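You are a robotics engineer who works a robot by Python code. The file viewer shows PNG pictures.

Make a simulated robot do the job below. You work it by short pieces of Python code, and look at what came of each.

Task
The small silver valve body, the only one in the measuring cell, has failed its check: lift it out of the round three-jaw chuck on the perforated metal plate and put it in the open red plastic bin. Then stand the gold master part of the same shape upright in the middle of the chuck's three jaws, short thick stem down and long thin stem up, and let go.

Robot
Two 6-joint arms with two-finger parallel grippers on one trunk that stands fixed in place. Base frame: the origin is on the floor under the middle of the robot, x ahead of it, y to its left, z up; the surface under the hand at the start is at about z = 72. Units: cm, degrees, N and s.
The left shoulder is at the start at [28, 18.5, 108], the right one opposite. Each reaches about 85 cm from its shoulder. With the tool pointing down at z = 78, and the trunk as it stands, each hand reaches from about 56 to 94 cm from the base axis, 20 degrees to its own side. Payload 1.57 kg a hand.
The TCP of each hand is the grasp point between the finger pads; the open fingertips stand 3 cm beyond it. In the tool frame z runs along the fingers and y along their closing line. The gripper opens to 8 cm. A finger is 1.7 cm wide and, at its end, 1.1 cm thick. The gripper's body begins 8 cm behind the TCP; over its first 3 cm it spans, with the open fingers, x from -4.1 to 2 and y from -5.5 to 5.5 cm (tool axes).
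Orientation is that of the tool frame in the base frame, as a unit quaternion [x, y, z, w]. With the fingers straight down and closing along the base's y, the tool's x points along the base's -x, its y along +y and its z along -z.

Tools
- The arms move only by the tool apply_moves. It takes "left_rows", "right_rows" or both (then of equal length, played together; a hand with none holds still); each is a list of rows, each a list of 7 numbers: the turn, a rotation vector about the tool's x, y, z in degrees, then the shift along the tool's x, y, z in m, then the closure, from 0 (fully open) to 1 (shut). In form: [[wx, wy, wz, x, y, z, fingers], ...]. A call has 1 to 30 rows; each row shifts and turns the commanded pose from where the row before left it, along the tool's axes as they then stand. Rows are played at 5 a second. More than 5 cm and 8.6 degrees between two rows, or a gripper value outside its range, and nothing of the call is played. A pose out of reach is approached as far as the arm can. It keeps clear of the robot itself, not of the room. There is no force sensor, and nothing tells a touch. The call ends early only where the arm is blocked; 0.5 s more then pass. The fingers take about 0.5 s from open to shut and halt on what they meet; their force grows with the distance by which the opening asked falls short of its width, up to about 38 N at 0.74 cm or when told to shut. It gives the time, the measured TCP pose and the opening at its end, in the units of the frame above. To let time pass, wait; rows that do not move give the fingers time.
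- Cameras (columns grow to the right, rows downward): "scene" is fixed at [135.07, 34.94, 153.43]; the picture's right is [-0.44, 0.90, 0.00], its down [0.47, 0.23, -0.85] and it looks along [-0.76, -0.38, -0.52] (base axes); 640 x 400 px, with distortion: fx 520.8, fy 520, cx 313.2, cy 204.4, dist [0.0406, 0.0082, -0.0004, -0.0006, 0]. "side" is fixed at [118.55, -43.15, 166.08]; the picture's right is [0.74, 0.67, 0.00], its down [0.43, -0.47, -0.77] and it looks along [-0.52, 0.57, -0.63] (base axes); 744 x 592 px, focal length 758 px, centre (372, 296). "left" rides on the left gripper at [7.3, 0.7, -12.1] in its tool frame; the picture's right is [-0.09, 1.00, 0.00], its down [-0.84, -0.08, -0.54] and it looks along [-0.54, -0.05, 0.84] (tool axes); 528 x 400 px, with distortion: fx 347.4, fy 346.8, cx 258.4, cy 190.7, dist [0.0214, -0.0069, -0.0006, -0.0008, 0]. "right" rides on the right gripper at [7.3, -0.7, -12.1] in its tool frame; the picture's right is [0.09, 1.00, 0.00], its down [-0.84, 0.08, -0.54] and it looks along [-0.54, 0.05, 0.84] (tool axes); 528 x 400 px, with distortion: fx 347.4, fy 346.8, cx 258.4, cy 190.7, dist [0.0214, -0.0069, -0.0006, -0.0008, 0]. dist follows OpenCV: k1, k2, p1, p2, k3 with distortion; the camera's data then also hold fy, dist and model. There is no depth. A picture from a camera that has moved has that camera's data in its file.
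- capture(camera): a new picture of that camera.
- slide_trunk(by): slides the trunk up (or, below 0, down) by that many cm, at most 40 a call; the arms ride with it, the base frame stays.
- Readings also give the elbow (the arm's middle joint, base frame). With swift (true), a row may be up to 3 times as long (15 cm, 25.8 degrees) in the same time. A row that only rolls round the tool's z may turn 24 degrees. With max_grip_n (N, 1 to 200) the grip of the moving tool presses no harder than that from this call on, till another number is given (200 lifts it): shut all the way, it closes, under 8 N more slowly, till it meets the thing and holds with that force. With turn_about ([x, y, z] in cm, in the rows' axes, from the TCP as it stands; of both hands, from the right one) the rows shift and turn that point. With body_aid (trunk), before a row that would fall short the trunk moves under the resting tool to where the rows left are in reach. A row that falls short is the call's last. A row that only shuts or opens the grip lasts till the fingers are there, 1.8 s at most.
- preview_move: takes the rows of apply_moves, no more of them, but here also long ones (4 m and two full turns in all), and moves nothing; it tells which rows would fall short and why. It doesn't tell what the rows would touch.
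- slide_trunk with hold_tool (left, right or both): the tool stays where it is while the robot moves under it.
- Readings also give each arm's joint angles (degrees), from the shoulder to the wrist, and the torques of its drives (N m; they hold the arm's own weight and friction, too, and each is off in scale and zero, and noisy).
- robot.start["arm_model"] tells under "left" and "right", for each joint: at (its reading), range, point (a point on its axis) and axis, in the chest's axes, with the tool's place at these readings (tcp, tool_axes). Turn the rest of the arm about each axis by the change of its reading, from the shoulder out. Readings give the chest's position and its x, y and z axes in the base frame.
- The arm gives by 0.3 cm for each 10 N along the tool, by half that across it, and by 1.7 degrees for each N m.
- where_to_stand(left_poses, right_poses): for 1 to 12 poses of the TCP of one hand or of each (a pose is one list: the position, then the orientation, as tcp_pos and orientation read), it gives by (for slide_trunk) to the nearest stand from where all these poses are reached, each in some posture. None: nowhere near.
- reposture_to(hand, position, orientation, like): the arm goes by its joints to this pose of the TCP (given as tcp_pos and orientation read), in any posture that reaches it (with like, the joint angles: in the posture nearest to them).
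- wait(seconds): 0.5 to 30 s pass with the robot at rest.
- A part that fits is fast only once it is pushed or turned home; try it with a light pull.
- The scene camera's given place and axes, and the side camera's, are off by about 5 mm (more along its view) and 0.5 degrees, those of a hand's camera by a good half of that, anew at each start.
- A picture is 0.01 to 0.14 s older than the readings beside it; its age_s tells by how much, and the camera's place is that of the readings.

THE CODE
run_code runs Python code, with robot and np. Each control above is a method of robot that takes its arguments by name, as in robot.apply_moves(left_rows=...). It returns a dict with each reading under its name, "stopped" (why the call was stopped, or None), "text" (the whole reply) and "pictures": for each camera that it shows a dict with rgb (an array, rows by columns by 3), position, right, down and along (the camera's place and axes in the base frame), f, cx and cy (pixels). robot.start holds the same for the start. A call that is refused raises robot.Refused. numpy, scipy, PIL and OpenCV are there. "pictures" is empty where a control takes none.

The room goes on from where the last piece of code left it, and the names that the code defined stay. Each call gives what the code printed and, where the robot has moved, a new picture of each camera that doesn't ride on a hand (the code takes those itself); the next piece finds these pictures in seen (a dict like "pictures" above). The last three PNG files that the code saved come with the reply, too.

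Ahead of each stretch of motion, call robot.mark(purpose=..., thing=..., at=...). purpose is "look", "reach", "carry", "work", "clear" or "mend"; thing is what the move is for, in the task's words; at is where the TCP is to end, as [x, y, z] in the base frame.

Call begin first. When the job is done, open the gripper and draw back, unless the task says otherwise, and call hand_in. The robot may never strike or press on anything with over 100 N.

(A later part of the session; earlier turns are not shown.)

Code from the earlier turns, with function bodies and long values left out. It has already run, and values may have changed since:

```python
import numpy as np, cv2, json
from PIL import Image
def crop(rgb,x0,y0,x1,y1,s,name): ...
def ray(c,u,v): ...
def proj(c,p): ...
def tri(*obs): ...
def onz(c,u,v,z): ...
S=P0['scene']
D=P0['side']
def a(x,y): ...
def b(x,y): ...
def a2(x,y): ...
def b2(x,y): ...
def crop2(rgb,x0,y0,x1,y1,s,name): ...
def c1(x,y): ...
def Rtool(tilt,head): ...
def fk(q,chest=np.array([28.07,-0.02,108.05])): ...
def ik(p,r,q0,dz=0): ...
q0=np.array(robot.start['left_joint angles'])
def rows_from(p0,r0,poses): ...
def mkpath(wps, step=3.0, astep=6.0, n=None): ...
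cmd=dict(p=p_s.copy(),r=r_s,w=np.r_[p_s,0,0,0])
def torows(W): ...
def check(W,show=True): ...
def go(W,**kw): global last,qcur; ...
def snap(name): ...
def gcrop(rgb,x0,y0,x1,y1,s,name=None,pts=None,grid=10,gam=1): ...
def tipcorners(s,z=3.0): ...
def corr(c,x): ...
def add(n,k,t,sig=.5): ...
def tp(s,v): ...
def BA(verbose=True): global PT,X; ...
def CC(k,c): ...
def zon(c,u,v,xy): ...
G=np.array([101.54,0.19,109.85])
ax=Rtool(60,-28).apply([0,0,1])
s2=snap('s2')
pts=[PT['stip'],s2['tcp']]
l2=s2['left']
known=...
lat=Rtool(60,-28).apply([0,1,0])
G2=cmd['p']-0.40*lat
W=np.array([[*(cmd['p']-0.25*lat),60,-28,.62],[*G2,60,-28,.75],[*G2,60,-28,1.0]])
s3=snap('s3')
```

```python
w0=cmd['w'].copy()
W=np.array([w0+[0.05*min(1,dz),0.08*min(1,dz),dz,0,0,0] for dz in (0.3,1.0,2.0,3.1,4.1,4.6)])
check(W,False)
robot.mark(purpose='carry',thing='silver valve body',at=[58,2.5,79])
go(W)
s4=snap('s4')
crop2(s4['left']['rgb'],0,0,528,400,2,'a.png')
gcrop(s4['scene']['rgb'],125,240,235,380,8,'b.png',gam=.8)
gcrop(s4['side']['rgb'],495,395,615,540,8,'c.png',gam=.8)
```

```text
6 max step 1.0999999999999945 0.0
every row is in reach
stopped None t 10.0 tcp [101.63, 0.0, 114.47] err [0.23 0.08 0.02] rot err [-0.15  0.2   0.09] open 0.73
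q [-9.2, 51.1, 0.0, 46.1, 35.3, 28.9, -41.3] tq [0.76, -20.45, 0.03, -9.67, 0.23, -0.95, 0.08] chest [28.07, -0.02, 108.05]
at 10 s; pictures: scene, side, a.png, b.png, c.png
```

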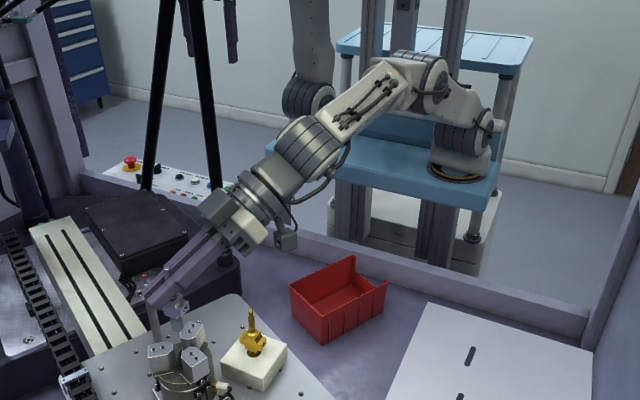

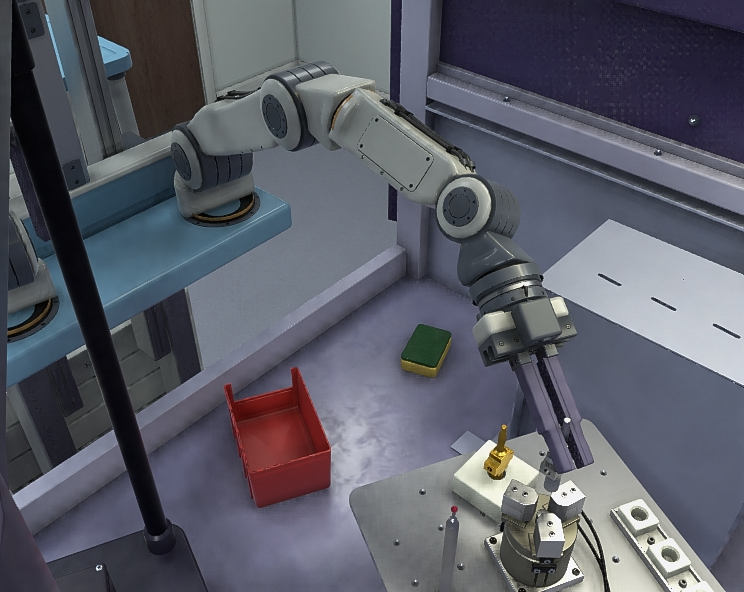

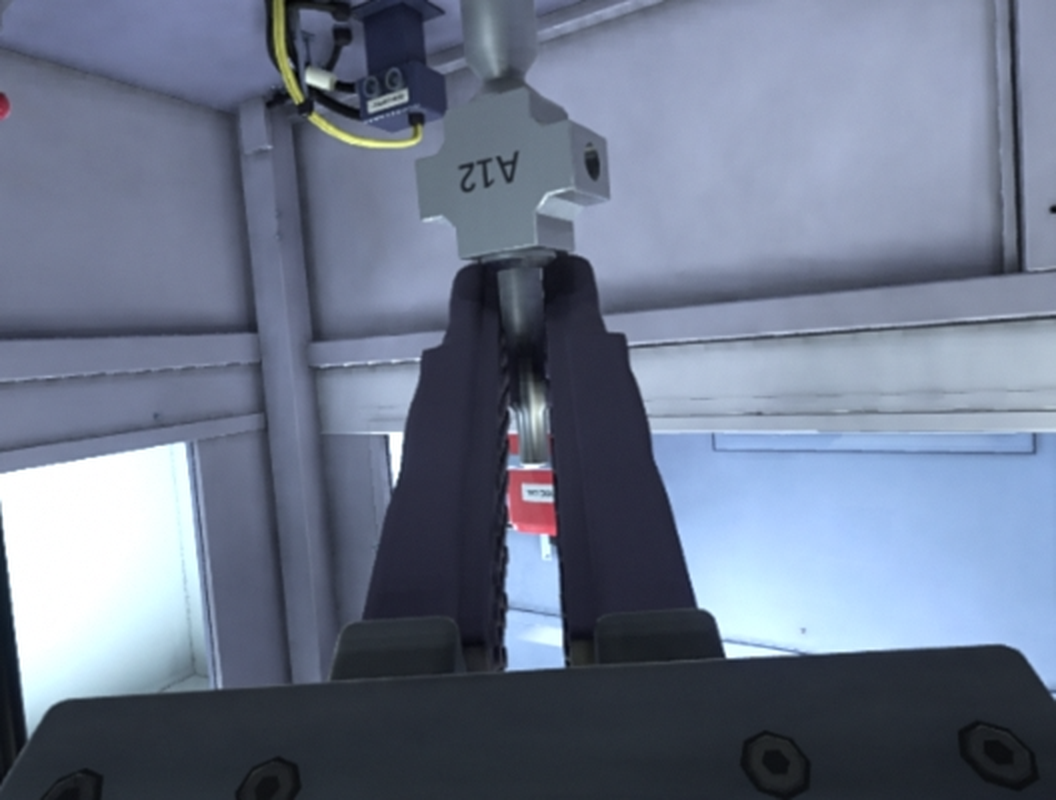

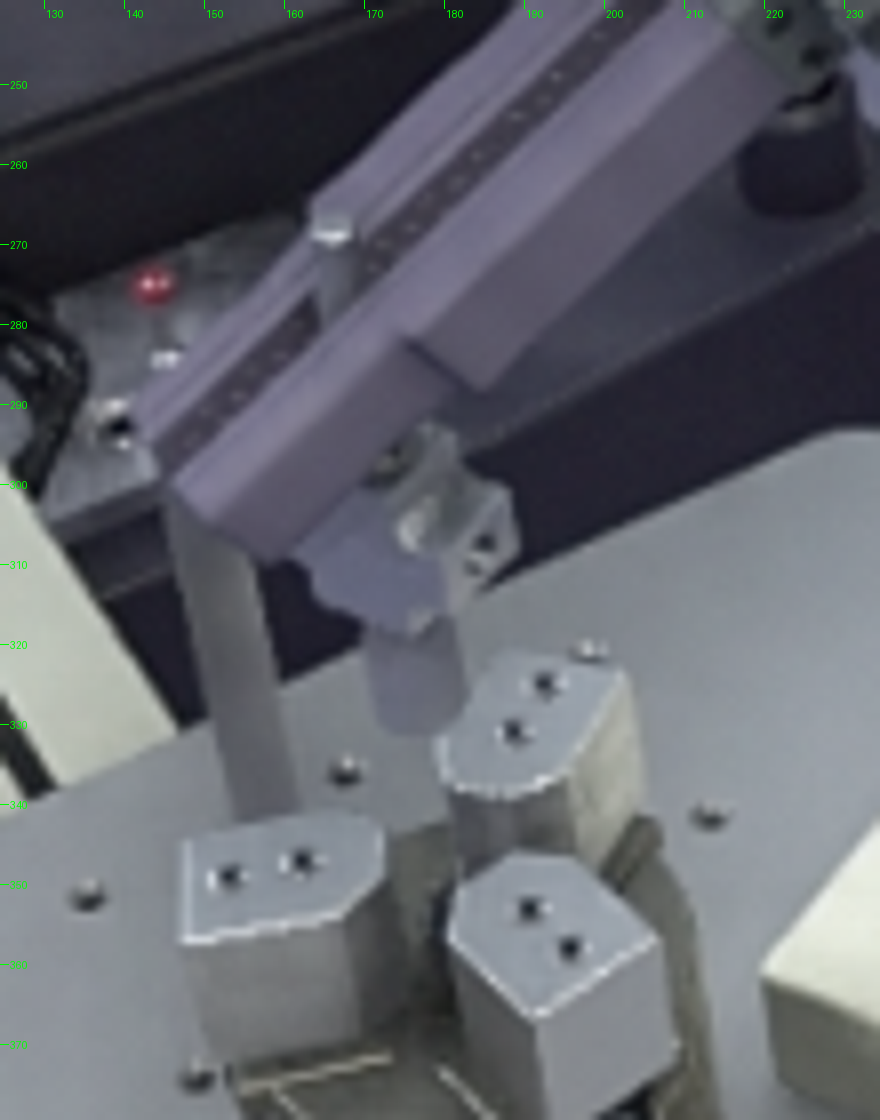

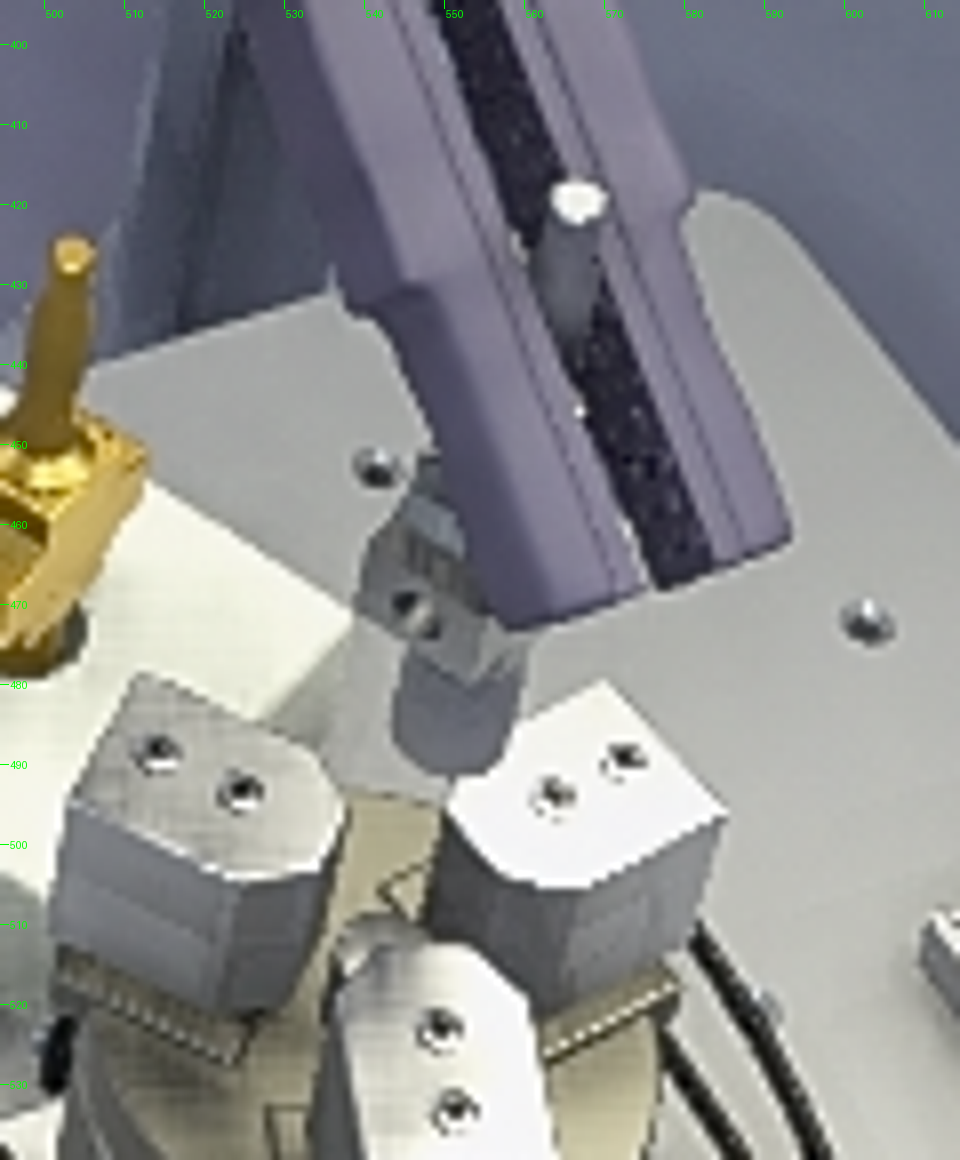

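```python
Sc=CC('scene',S);Dc=CC('side',D)
tip4=tri((Sc,166,268),(Dc,566.7,419.5));bot4=tri((Sc,176.5,327.3),(Dc,551.3,485.3));print(tip4,bot4,s4['tcp'])
print('tip3',tri((Sc,171.7,297.3),(Dc,556.7,452.3)),s3['tcp'])
ctr=np.mean([PT[k] for k in ('jA1','jA2','jB1','jB2','jC1','jC2')],0);print('ctr',ctr)
for uv in [(537.5,496.5),(534,503),(531,488),(550.5,494.5),(557,503.5),(543,512.5),(551.5,512.5)]:
    p=onz(Dc,*uv,104.25);print(uv,p,np.linalg.norm((p-ctr)[:2]).round(2))
print('plate',onz(Dc,350,492,94),onz(Dc,585,420,94),onz(Dc,400,592,94))
B=np.array([59.4,1.4,76.3])
W=mkpath([cmd['w'],[93,1.5,117,48,-27,1],[78,2,114,24,-27,1],[63.5,1.5,100,0,-28,1],[59.6,1.4,87,-9,-28,1],[*B,-10,-28,1]],step=3.6)
check(W)
dn=Rtool(60,-28).inv().apply([0,0,-1])
for w in W:
    r=Rtool(w[3],w[4]);print('bottom',w[:3]+r.apply(dn*7.9),'cam',w[:3]+r.apply([7.3,.7,-12.1]))
```

```text
(array([101.64,   0.18, 116.38]), [0.03, 0.03]) (array([101.71,   0.14, 107.18]), [0.03, 0.03]) [101.63   0.   114.47]
tip3 (array([101.51,   0.09, 111.87]), [0.05, 0.05]) [101.41   0.03 109.91]
ctr [101.57   0.17 104.25]
(537.5, 496.5) [100.55   0.28 104.25] 1.03
(534, 503) [100.71  -0.58 104.25] 1.14
(531, 488) [ 99.53   0.7  104.25] 2.11
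(550.5, 494.5) [101.36   1.33 104.25] 1.18
(557, 503.5) [102.38   0.86 104.25] 1.06
(543, 512.5) [101.94  -0.92 104.25] 1.15
(551.5, 512.5) [102.54  -0.37 104.25] 1.11
plate [81.36 -6.38 94.  ] [95.69 21.21 94.  ] [ 93.54 -11.78  94.  ]
[101.1  -0.  114.6  59.6 -27.9   1. ] [-10.  50.  -0.  49.  35.  28. -42.] 0.0
[100.1   0.2 115.1  58.3 -27.8   1. ] [-10.  47.   0.  51.  33.  29. -40.] 0.0
[ 98.5   0.6 115.8  56.  -27.5   1. ] [-10.  44.  -0.  55.  30.  30. -37.] 0.0
[ 96.3   1.1 116.5  52.8 -27.2   1. ] [-10.  40.  -0.  59.  26.  32. -33.] 0.0
[ 93.3   1.5 117.   48.5 -27.    1. ] [-11.  35.  -0.  64.  21.  36. -29.] 0.0
[ 89.9   1.7 116.8  43.3 -27.    1. ] [-12.  31.  -0.  69.  17.  39. -24.] 0.0
[ 86.4   1.8 116.3  37.7 -27.    1. ] [-13.  27.  -0.  74.  13.  44. -21.] 0.0
[ 82.9   1.9 115.5  32.1 -27.    1. ] [-14.  23.  -0.  78.   9.  48. -17.] 0.0
[ 79.7   2.  114.6  26.7 -27.    1. ] [-16.  21.  -0.  82.   7.  51. -14.] 0.0
[ 76.7   2.  113.5  21.9 -27.    1. ] [-17.  19.   0.  85.   5.  54. -12.] 0.0
[ 73.8   1.9 111.8  17.3 -27.2   1. ] [-19.  17.  -0.  90.   3.  56. -10.] 0.0
[ 71.    1.8 109.6  12.8 -27.4   1. ] [-20.  16.   0.  95.   2.  56.  -8.] 0.0
[ 68.3   1.7 106.9   8.6 -27.6   1. ] [-22.  16.   0. 100.   1.  56.  -6.] 0.0
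[ 66.    1.6 104.1   4.7 -27.9   1. ] [-24.  17.   0. 104.   0.  54.  -4.] 0.0
[ 64.1   1.5 101.2   1.3 -28.    1. ] [-25.  18.  -0. 108.   0.  52.  -3.] 0.0
[ 62.7   1.5  98.3  -1.7 -28.    1. ] [-26.  21.   0. 111.  -0.  50.  -2.] 0.0
[ 61.4   1.4  95.1  -4.6 -28.    1. ] [-27.  24.  -0. 113.  -0.  47.  -1.] 0.0
[ 60.3   1.4  91.7  -7.1 -28.    1. ] [-28.  29.  -0. 114.  -0.  44.  -0.] 0.0
[ 59.7   1.4  88.3  -8.7 -28.    1. ] [-28.  33.   0. 115.   0.  40.   0.] 0.0
[ 59.5   1.4  84.9  -9.3 -28.    1. ] [-28.  38.   0. 115.   0.  36.   0.] 0.0
[ 59.5   1.4  81.8  -9.7 -28.    1. ] [-28.  43.  -0. 114.   0.  32.   0.] 0.0
[ 59.4   1.4  79.4  -9.9 -28.    1. ] [-29.  47.   0. 113.   0.  29.   0.] 0.0
[ 59.4   1.4  77.7 -10.  -28.    1. ] [-29.  50.  -0. 113.   0.  28.   0.] 0.0
[ 59.4   1.4  76.6 -10.  -28.    1. ] [-29.  51.  -0. 112.   0.  26.   0.] 0.0
[ 59.4   1.4  76.3 -10.  -28.    1. ] [-29.  52.  -0. 112.   0.  26.   0.] 0.0
25 max step 3.7169189230623663 5.6421489923864545
every row is in reach
bottom [101.03   0.02 106.71] cam [ 88.93   7.24 114.44]
bottom [ 99.91   0.35 107.17] cam [ 87.95   7.44 115.23]
bottom [ 98.04   0.87 107.89] cam [ 86.33   7.76 116.48]
bottom [ 95.38   1.54 108.7 ] cam [ 84.09   8.14 118.04]
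bottom [ 91.92   2.19 109.25] cam [ 81.26   8.41 119.55]
bottom [ 87.91   2.7  109.26] cam [ 78.13   8.47 120.63]
bottom [ 83.75   3.18 108.99] cam [ 75.     8.43 121.41]
bottom [ 79.64   3.61 108.54] cam [ 72.02   8.28 121.89]
bottom [ 75.8    3.96 107.96] cam [ 69.33   8.04 122.09]
bottom [ 72.38   4.21 107.25] cam [ 66.98   7.75 121.97]
bottom [ 69.05   4.38 105.98] cam [ 64.73   7.38 121.17]
bottom [ 65.84   4.5  104.18] cam [ 62.6    6.96 119.73]
bottom [ 62.87   4.58 102.01] cam [ 60.68   6.52 117.81]
bottom [60.28  4.64 99.6 ] cam [ 59.05   6.09 115.56]
bottom [58.18  4.69 97.11] cam [ 57.79   5.69 113.15]
bottom [56.58  4.74 94.59] cam [ 56.91   5.36 110.64]
bottom [55.1   4.79 91.75] cam [ 56.16   5.03 107.79]
bottom [53.91  4.83 88.67] cam [ 55.58   4.74 104.65]
bottom [53.19  4.86 85.43] cam [ 55.26   4.55 101.36]
bottom [53.01  4.87 82.13] cam [55.23  4.48 98.04]
bottom [52.92  4.88 79.1 ] cam [55.23  4.44 95.  ]
bottom [52.87  4.88 76.72] cam [55.23  4.42 92.61]
bottom [52.85  4.88 74.99] cam [55.24  4.41 90.88]
bottom [52.85  4.89 73.95] cam [55.24  4.41 89.83]
bottom [52.85  4.89 73.6 ] cam [55.24  4.41 89.48]
at 10 s; pictures: scene, side
```

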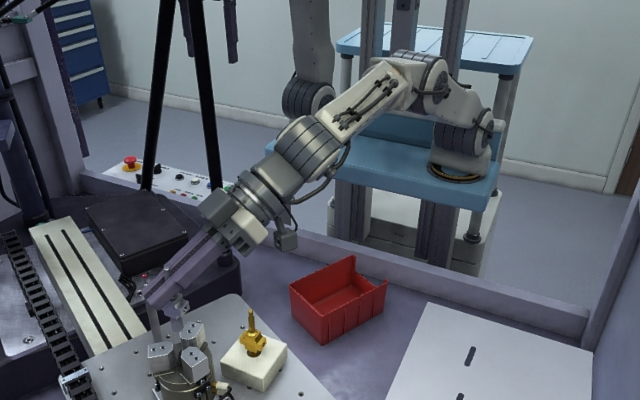

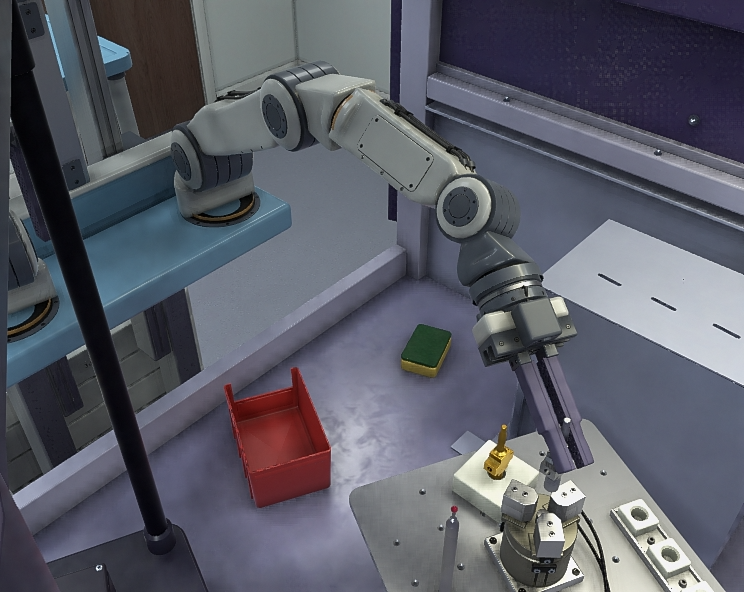

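```python
B=np.array([59.2,1.5,76.0])
W=mkpath([cmd['w'],[93,1.5,117,48,-27,1],[78,2,114,24,-27,1],[63.5,1.5,100,0,-28,1],[59.4,1.5,87,-9,-28,1],[*B,-10,-28,1]],step=3.6)
robot.mark(purpose='carry',thing='silver valve body',at=B.tolist())
go(W)
s5=snap('s5')
crop2(s5['left']['rgb'],0,0,528,400,2,'a.png')
gcrop(s5['scene']['rgb'],270,230,400,360,7,'b.png',gam=.8)
gcrop(s5['side']['rgb'],210,350,350,520,6,'c.png',gam=.8)
```

```text
stopped None t 15.4 tcp [59.22, 1.53, 76.05] err [0.02 0.03 0.05] rot err [-0.12 -0.04  0.24] open 0.02
q [-28.4, 52.1, 0.0, 112.4, 0.3, 25.3, 0.4] tq [1.1, -15.65, -0.05, -2.92, -0.05, 0.17, 0.03] chest [28.07, -0.02, 108.05]
at 15 s; pictures: scene, side, a.png, b.png, c.png
```

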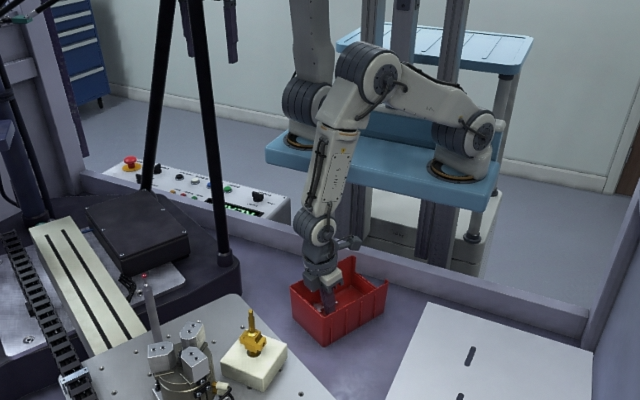

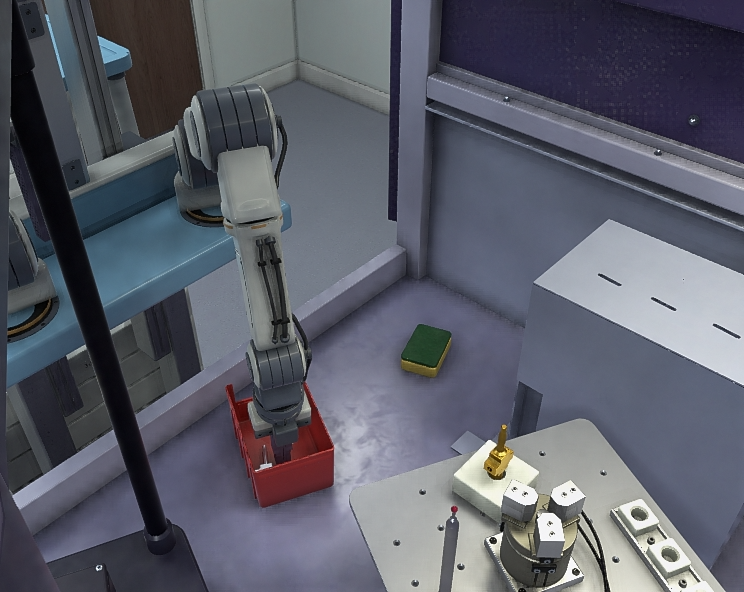

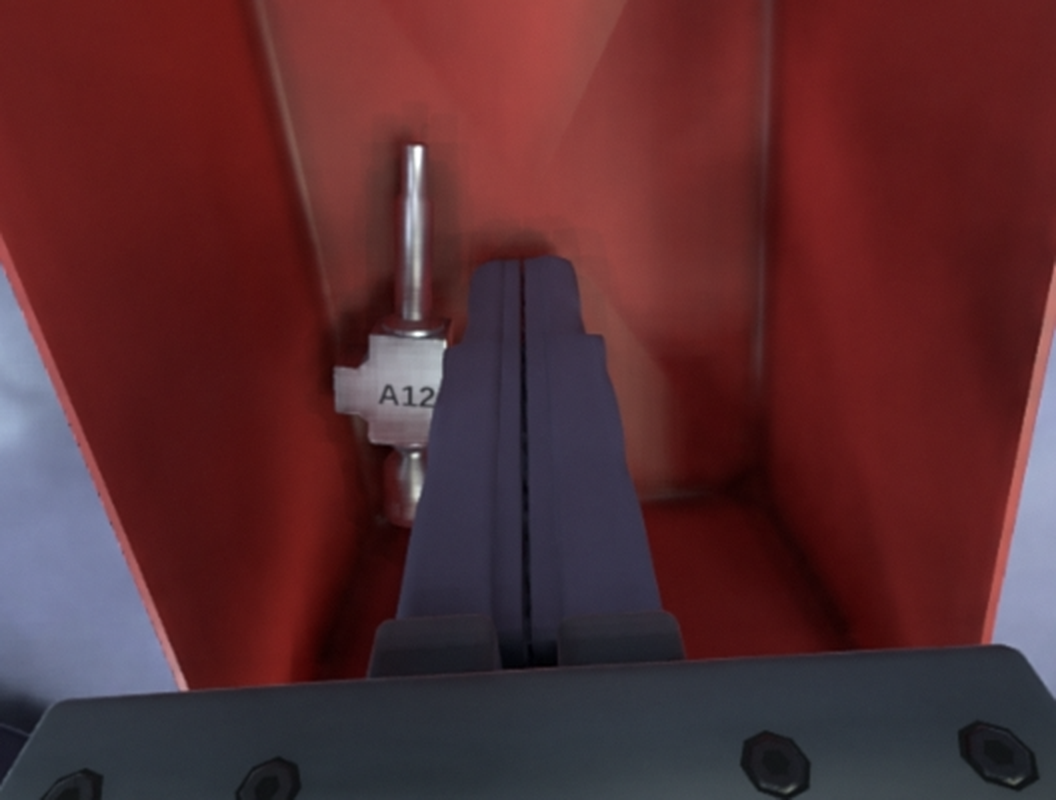

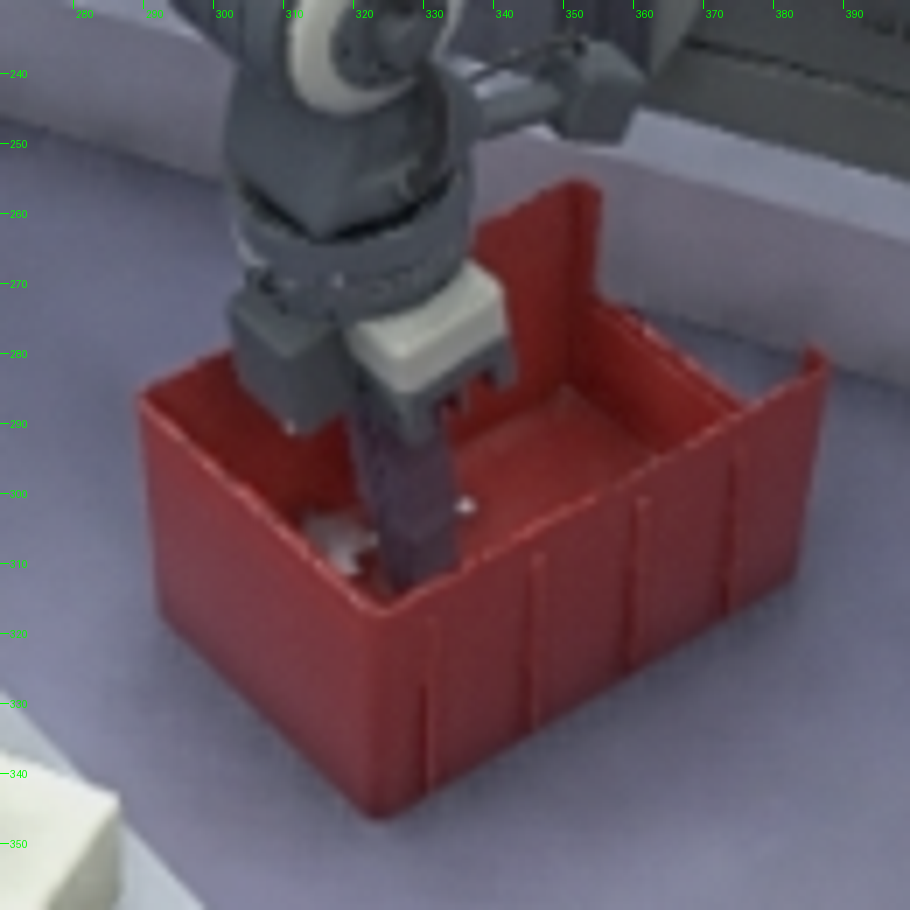

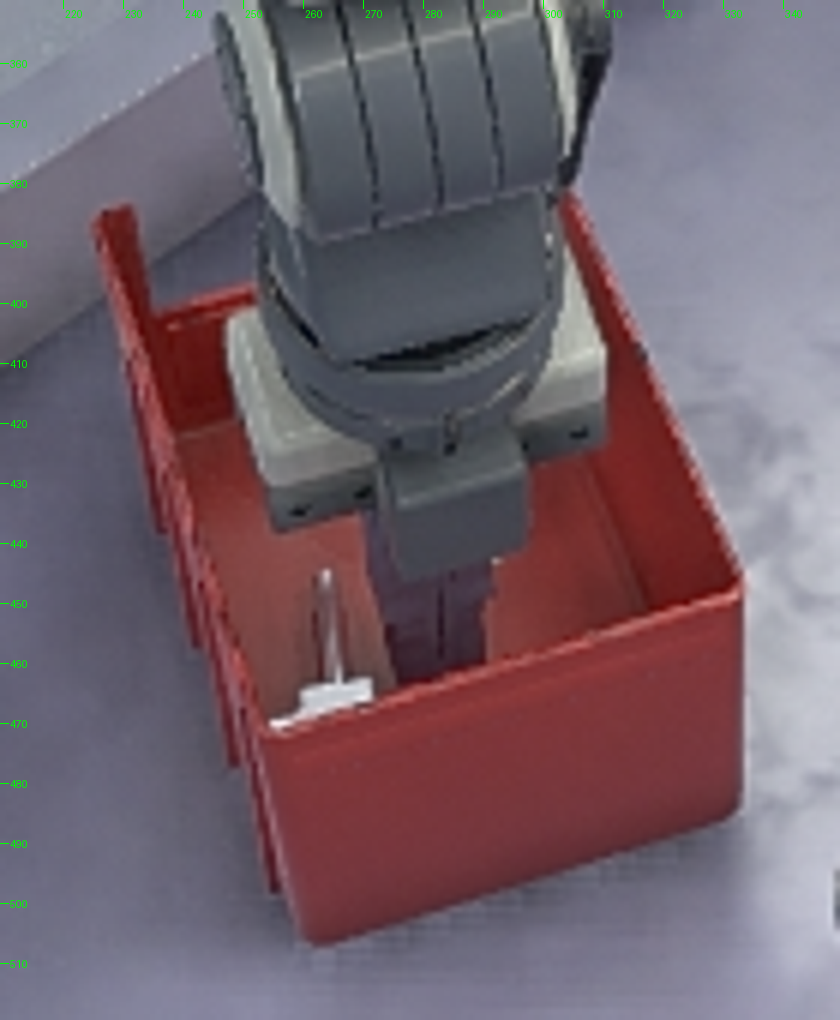

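```python
print('bin corner now',tri((Sc,324,316.8),(Dc,333.3,447.5)),PT['bin2'],tri((Sc,289.3,286),(Dc,254,472)),PT['bin1'])
print('gold tip now',tri((Sc,250.2,309.8),(Dc,503.7,426.2)),PT['gtip'])
print('cab',tri((Sc,428,302),(Dc,533,284)))
GG=PT['gtip']+[-0.05,0.03,-1.98]+[-0.1,-0.12,-0.05]
W=mkpath([cmd['w'],[59.6,1.6,86,-8,-28,1],[65,4,101,8,-28,.75],[78,9.5,110,38,-28,.5],[*(GG-5*ax+[0,0,.8]),57,-28,.5],[*GG,60,-28,.5]],step=3.4,astep=5.5)
check(W)
for w in W[::2]:
    r=Rtool(w[3],w[4]);print('tips',w[:3]+r.apply([.85,0,3]),'cam',w[:3]+r.apply([7.3,.7,-12.1]))
```

```text
bin corner now (array([67.5 ,  4.34, 80.69]), [0.03, 0.03]) [67.38  3.89 80.68] (array([62.39, -6.12, 80.66]), [0.05, 0.05]) [61.8  -6.52 80.37]
gold tip now (array([ 93.16,   5.1 , 104.73]), [0.02, 0.02]) [ 93.17   5.13 104.71]
cab (array([ 82.81,  26.29, 106.  ]), [0.11, 0.11])
[ 59.2   1.5  76.3 -10.  -28.    1. ] [-29.  52.   0. 112.   0.  26.   0.] 0.0
[ 59.2   1.5  77.4 -10.  -28.    1. ] [-29.  50.  -0. 113.   0.  27.   0.] 0.0
[ 59.2   1.5  79.1  -9.8 -28.    1. ] [-29.  47.   0. 114.   0.  29.   0.] 0.0
[ 59.3   1.5  81.5  -9.3 -28.    1. ] [-28.  43.   0. 115.   0.  31.   0.] 0.0
[ 59.5   1.6  84.5  -8.5 -28.    1. ] [-28.  39.  -0. 116.   0.  34.   0.] 0.0
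[ 59.8   1.7  87.6  -7.3 -28.    1. ] [-28.  34.  -0. 116.  -0.  37.  -0.] 0.0
[ 60.5   2.   91.   -5.  -28.    1. ] [-27.  28.  -0. 117.  -0.  40.  -1.] 0.0
[ 61.6   2.5  94.2  -1.7 -28.    0.9] [-26.  24.  -0. 117.  -0.  42.  -2.] 0.0
[ 62.9   3.1  97.3   2.1 -28.    0.8] [-24.  19.  -0. 116.   0.  43.  -4.] 0.0
[ 64.3   3.7 100.    6.2 -28.    0.8] [-22.  16.  -0. 115.   1.  43.  -7.] 0.0
[ 65.9   4.4 102.2  10.3 -28.    0.7] [-20.  13.   0. 114.   2.  42. -10.] 0.0
[ 67.7   5.5 104.3  15.1 -28.    0.7] [-17.  11.  -0. 113.   5.  41. -15.] 0.0
[ 69.9   6.8 106.4  20.4 -28.    0.6] [-13.  10.   0. 112.   8.  39. -21.] 0.0
[ 72.4   8.  108.2  26.  -28.    0.6] [ -9.  10.   0. 110.  14.  36. -28.] 0.0
[ 74.9   9.  109.4  31.7 -28.    0.5] [ -6.  11.  -0. 109.  21.  33. -37.] 0.0
[ 77.5   9.5 110.   37.1 -28.    0.5] [ -4.  12.   0. 107.  30.  29. -47.] 0.0
[ 80.3   9.3 109.7  42.6 -28.    0.5] [ -3.  16.  -0. 106.  44.  24. -60.] 0.0
[ 83.5   8.7 108.7  48.5 -28.    0.5] [ -3.  20.   0. 105.  65.  21. -81.] 0.0
[ 86.6   7.9 107.3  53.7 -28.    0.5] [  -3.   26.    0.  103.   88.   20. -104.] 0.0
[ 89.2   7.1 106.   57.  -28.    0.5] [  -3.   31.   -0.   99.  102.   21. -117.] 0.0
[ 91.    6.3 104.7  58.7 -28.    0.5] [  -4.   35.    0.   96.  109.   22. -124.] 0.0
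[ 92.1   5.6 103.6  59.5 -28.    0.5] [  -5.   38.    0.   94.  113.   22. -127.] 0.0
[ 92.8   5.2 102.9  59.9 -28.    0.5] [  -5.   40.    0.   92.  115.   22. -129.] 0.0
[ 93.    5.  102.7  60.  -28.    0.5] [  -5.   40.   -0.   92.  116.   22. -130.] 0.0
24 max step 3.529395869520623 5.882815547915567
every row is in reach
tips [58.    2.14 73.54] cam [55.04  4.51 89.53]
tips [58.06  2.14 76.29] cam [55.03  4.54 92.26]
tips [58.36  2.18 81.63] cam [55.03  4.74 97.51]
tips [59.51  2.49 88.04] cam [ 55.32   5.51 103.64]
tips [62.23  3.4  94.29] cam [ 56.38   7.31 109.14]
tips [65.59  4.56 99.05] cam [ 57.94   9.43 112.76]
tips [ 70.15   6.68 103.28] cam [ 60.49  12.61 115.19]
tips [ 75.67   8.62 106.42] cam [ 64.16  15.54 115.88]
tips [ 81.58   8.66 106.92] cam [ 68.69  16.31 113.67]
tips [ 88.31   7.   104.88] cam [ 74.52  15.13 108.63]
tips [ 92.86   5.29 102.41] cam [ 78.84  13.54 104.75]
tips [ 94.72   4.17 100.67] cam [ 80.66  12.44 102.66]
at 15 s; pictures: scene, side
```

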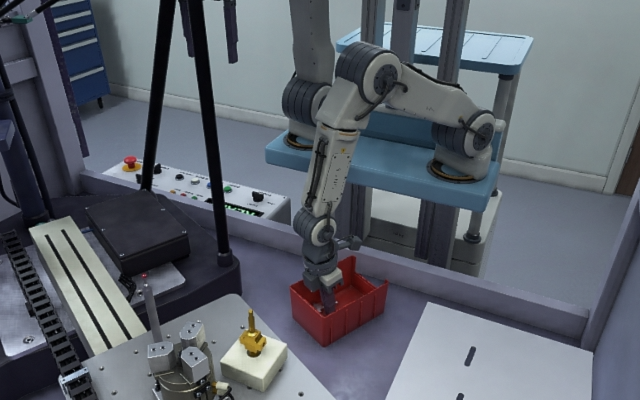

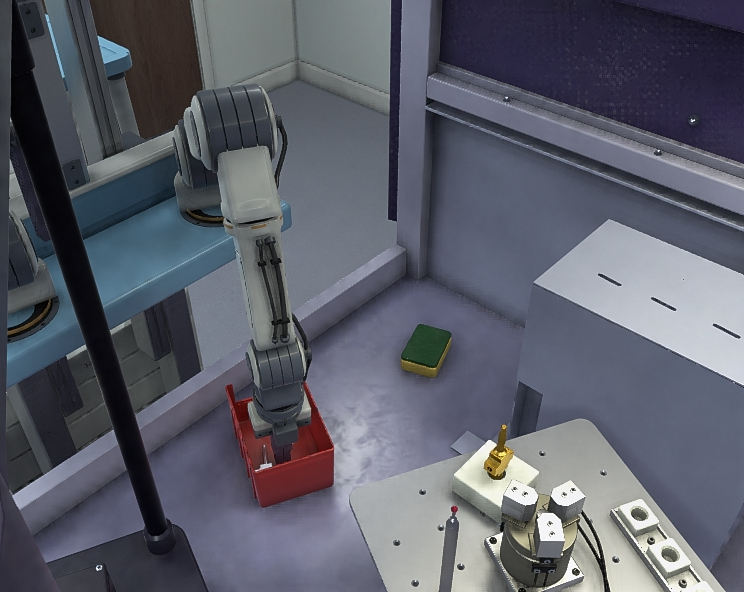

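```python
W=mkpath([cmd['w'],[59.6,1.6,86,-8,-28,1],[65,4,101,8,-28,.75],[78,9.5,110,38,-28,.5],[*(GG-5*ax+[0,0,.8]),57,-28,.5],[*GG,60,-28,.5]],step=3.6,astep=4.0,n=30)
check(W,False)
robot.mark(purpose='clear',thing='red bin',at=W[7][:3].tolist())
robot.mark(purpose='reach',thing='gold master part',at=GG.tolist())
go(W,max_grip_n=200)
s6=snap('s6')
crop2(s6['left']['rgb'],0,0,528,400,2,'a.png')
gcrop(s6['left']['rgb'],190,115,340,250,8,'b.png',proj(CC('left',s6['left']),[PT['gtip'],s6['tcp']]))
gcrop(s6['side']['rgb'],450,390,570,510,8,'c.png',gam=.8)
```

```text
30 max step 3.5233741826465783 3.9250200381990337
every row is in reach
stopped None t 21.9 tcp [93.01, 5.06, 102.78] err [-0.01  0.02  0.1 ] rot err [ 0.23 -0.    0.08] open 3.96
q [-5.0, 40.2, 0.0, 91.5, 114.8, 21.8, -128.6] tq [0.36, -17.47, -0.1, -8.03, 0.37, 0.93, 0.02] chest [28.07, -0.02, 108.05]
at 22 s; pictures: scene, side, a.png, b.png, c.png
```

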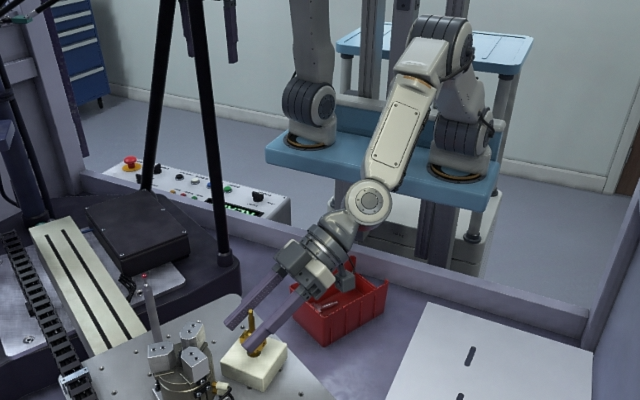

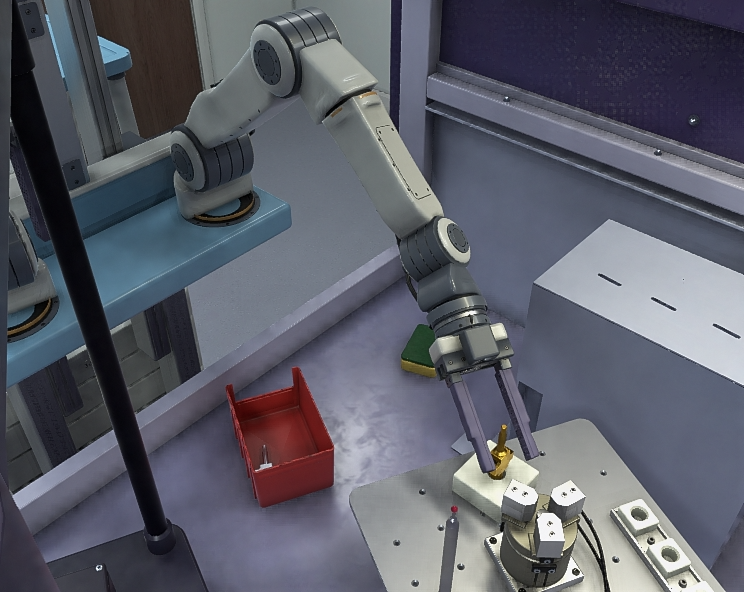

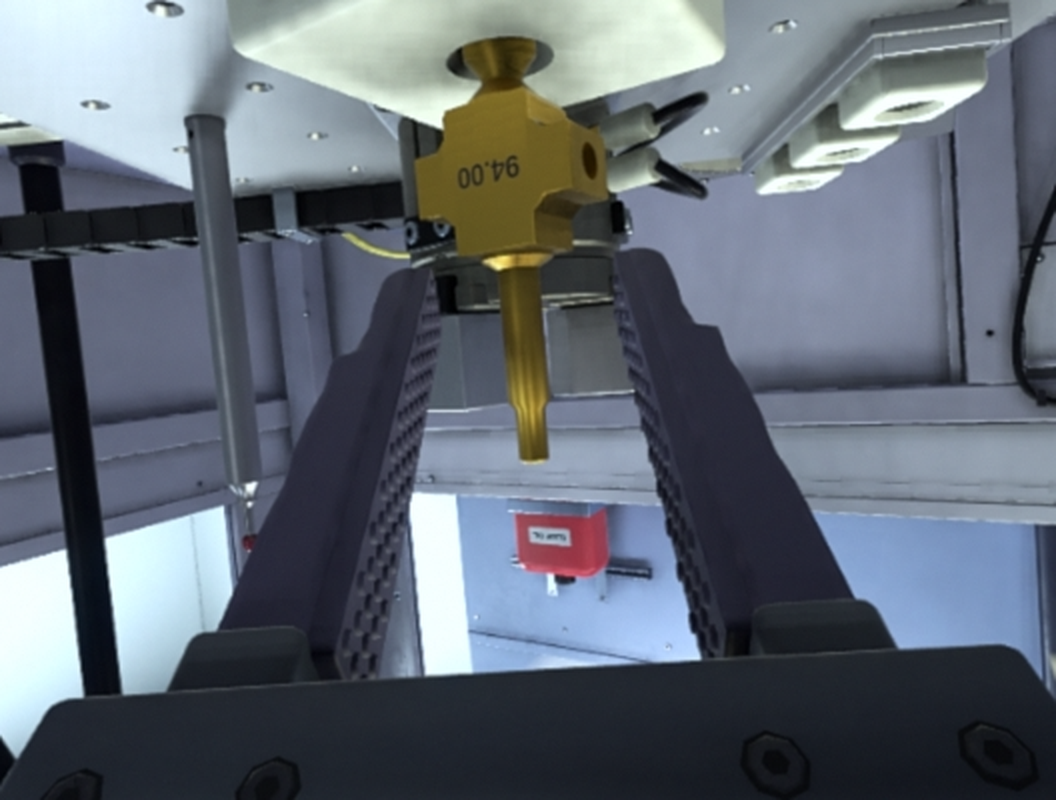

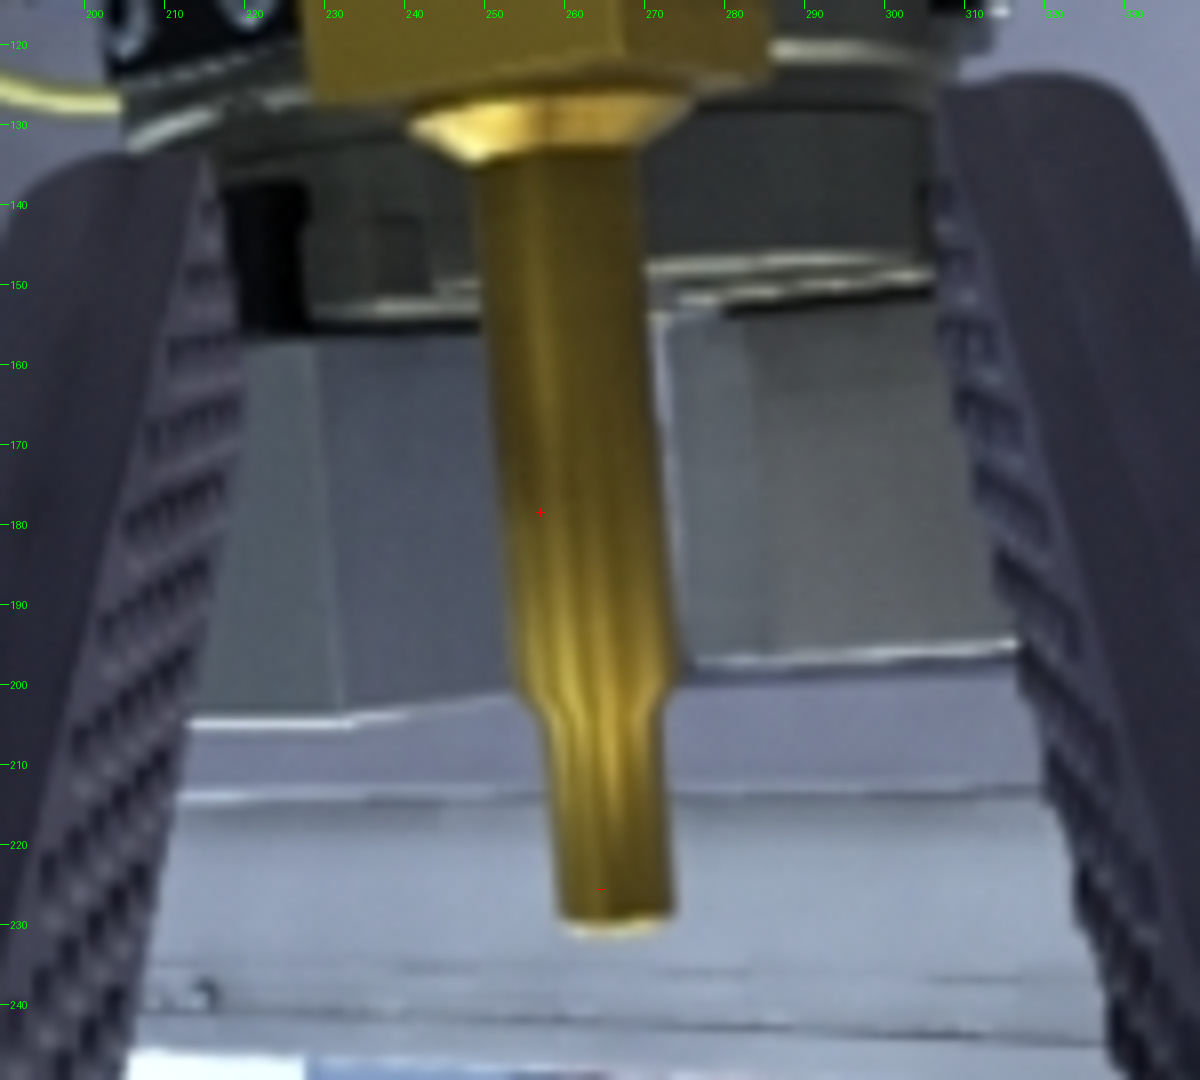

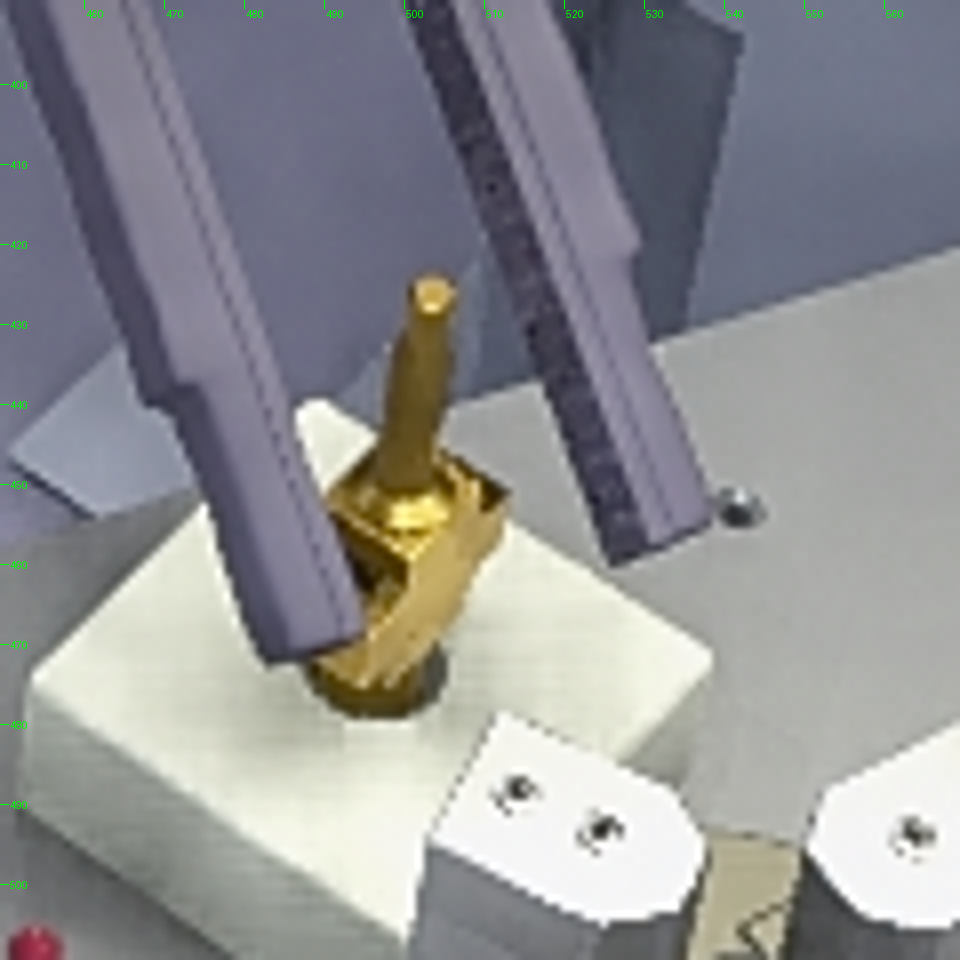

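```python
w0=cmd['w'].copy()
W=np.array([[*w0[:5],g] for g in (0.72,0.86,1.0)])
go(W)
s7=snap('s7')
Image.fromarray(np.hstack([s3['left']['rgb'][0:260,170:360],s7['left']['rgb'][0:260,170:360]])).resize((380*3,260*3),Image.BICUBIC).save('a.png')
gcrop(s7['side']['rgb'],450,390,570,510,8,'c.png',gam=.8)
```

```text
stopped None t 22.8 tcp [93.03, 5.05, 102.76] err [0.01 0.01 0.08] rot err [ 0.23 -0.    0.08] open 0.72
q [-5.0, 40.3, 0.0, 91.4, 114.8, 21.8, -128.7] tq [0.53, -17.33, 0.0, -7.62, 0.2, 0.71, 0.09] chest [28.07, -0.02, 108.05]
at 23 s; pictures: scene, side, a.png, c.png
```

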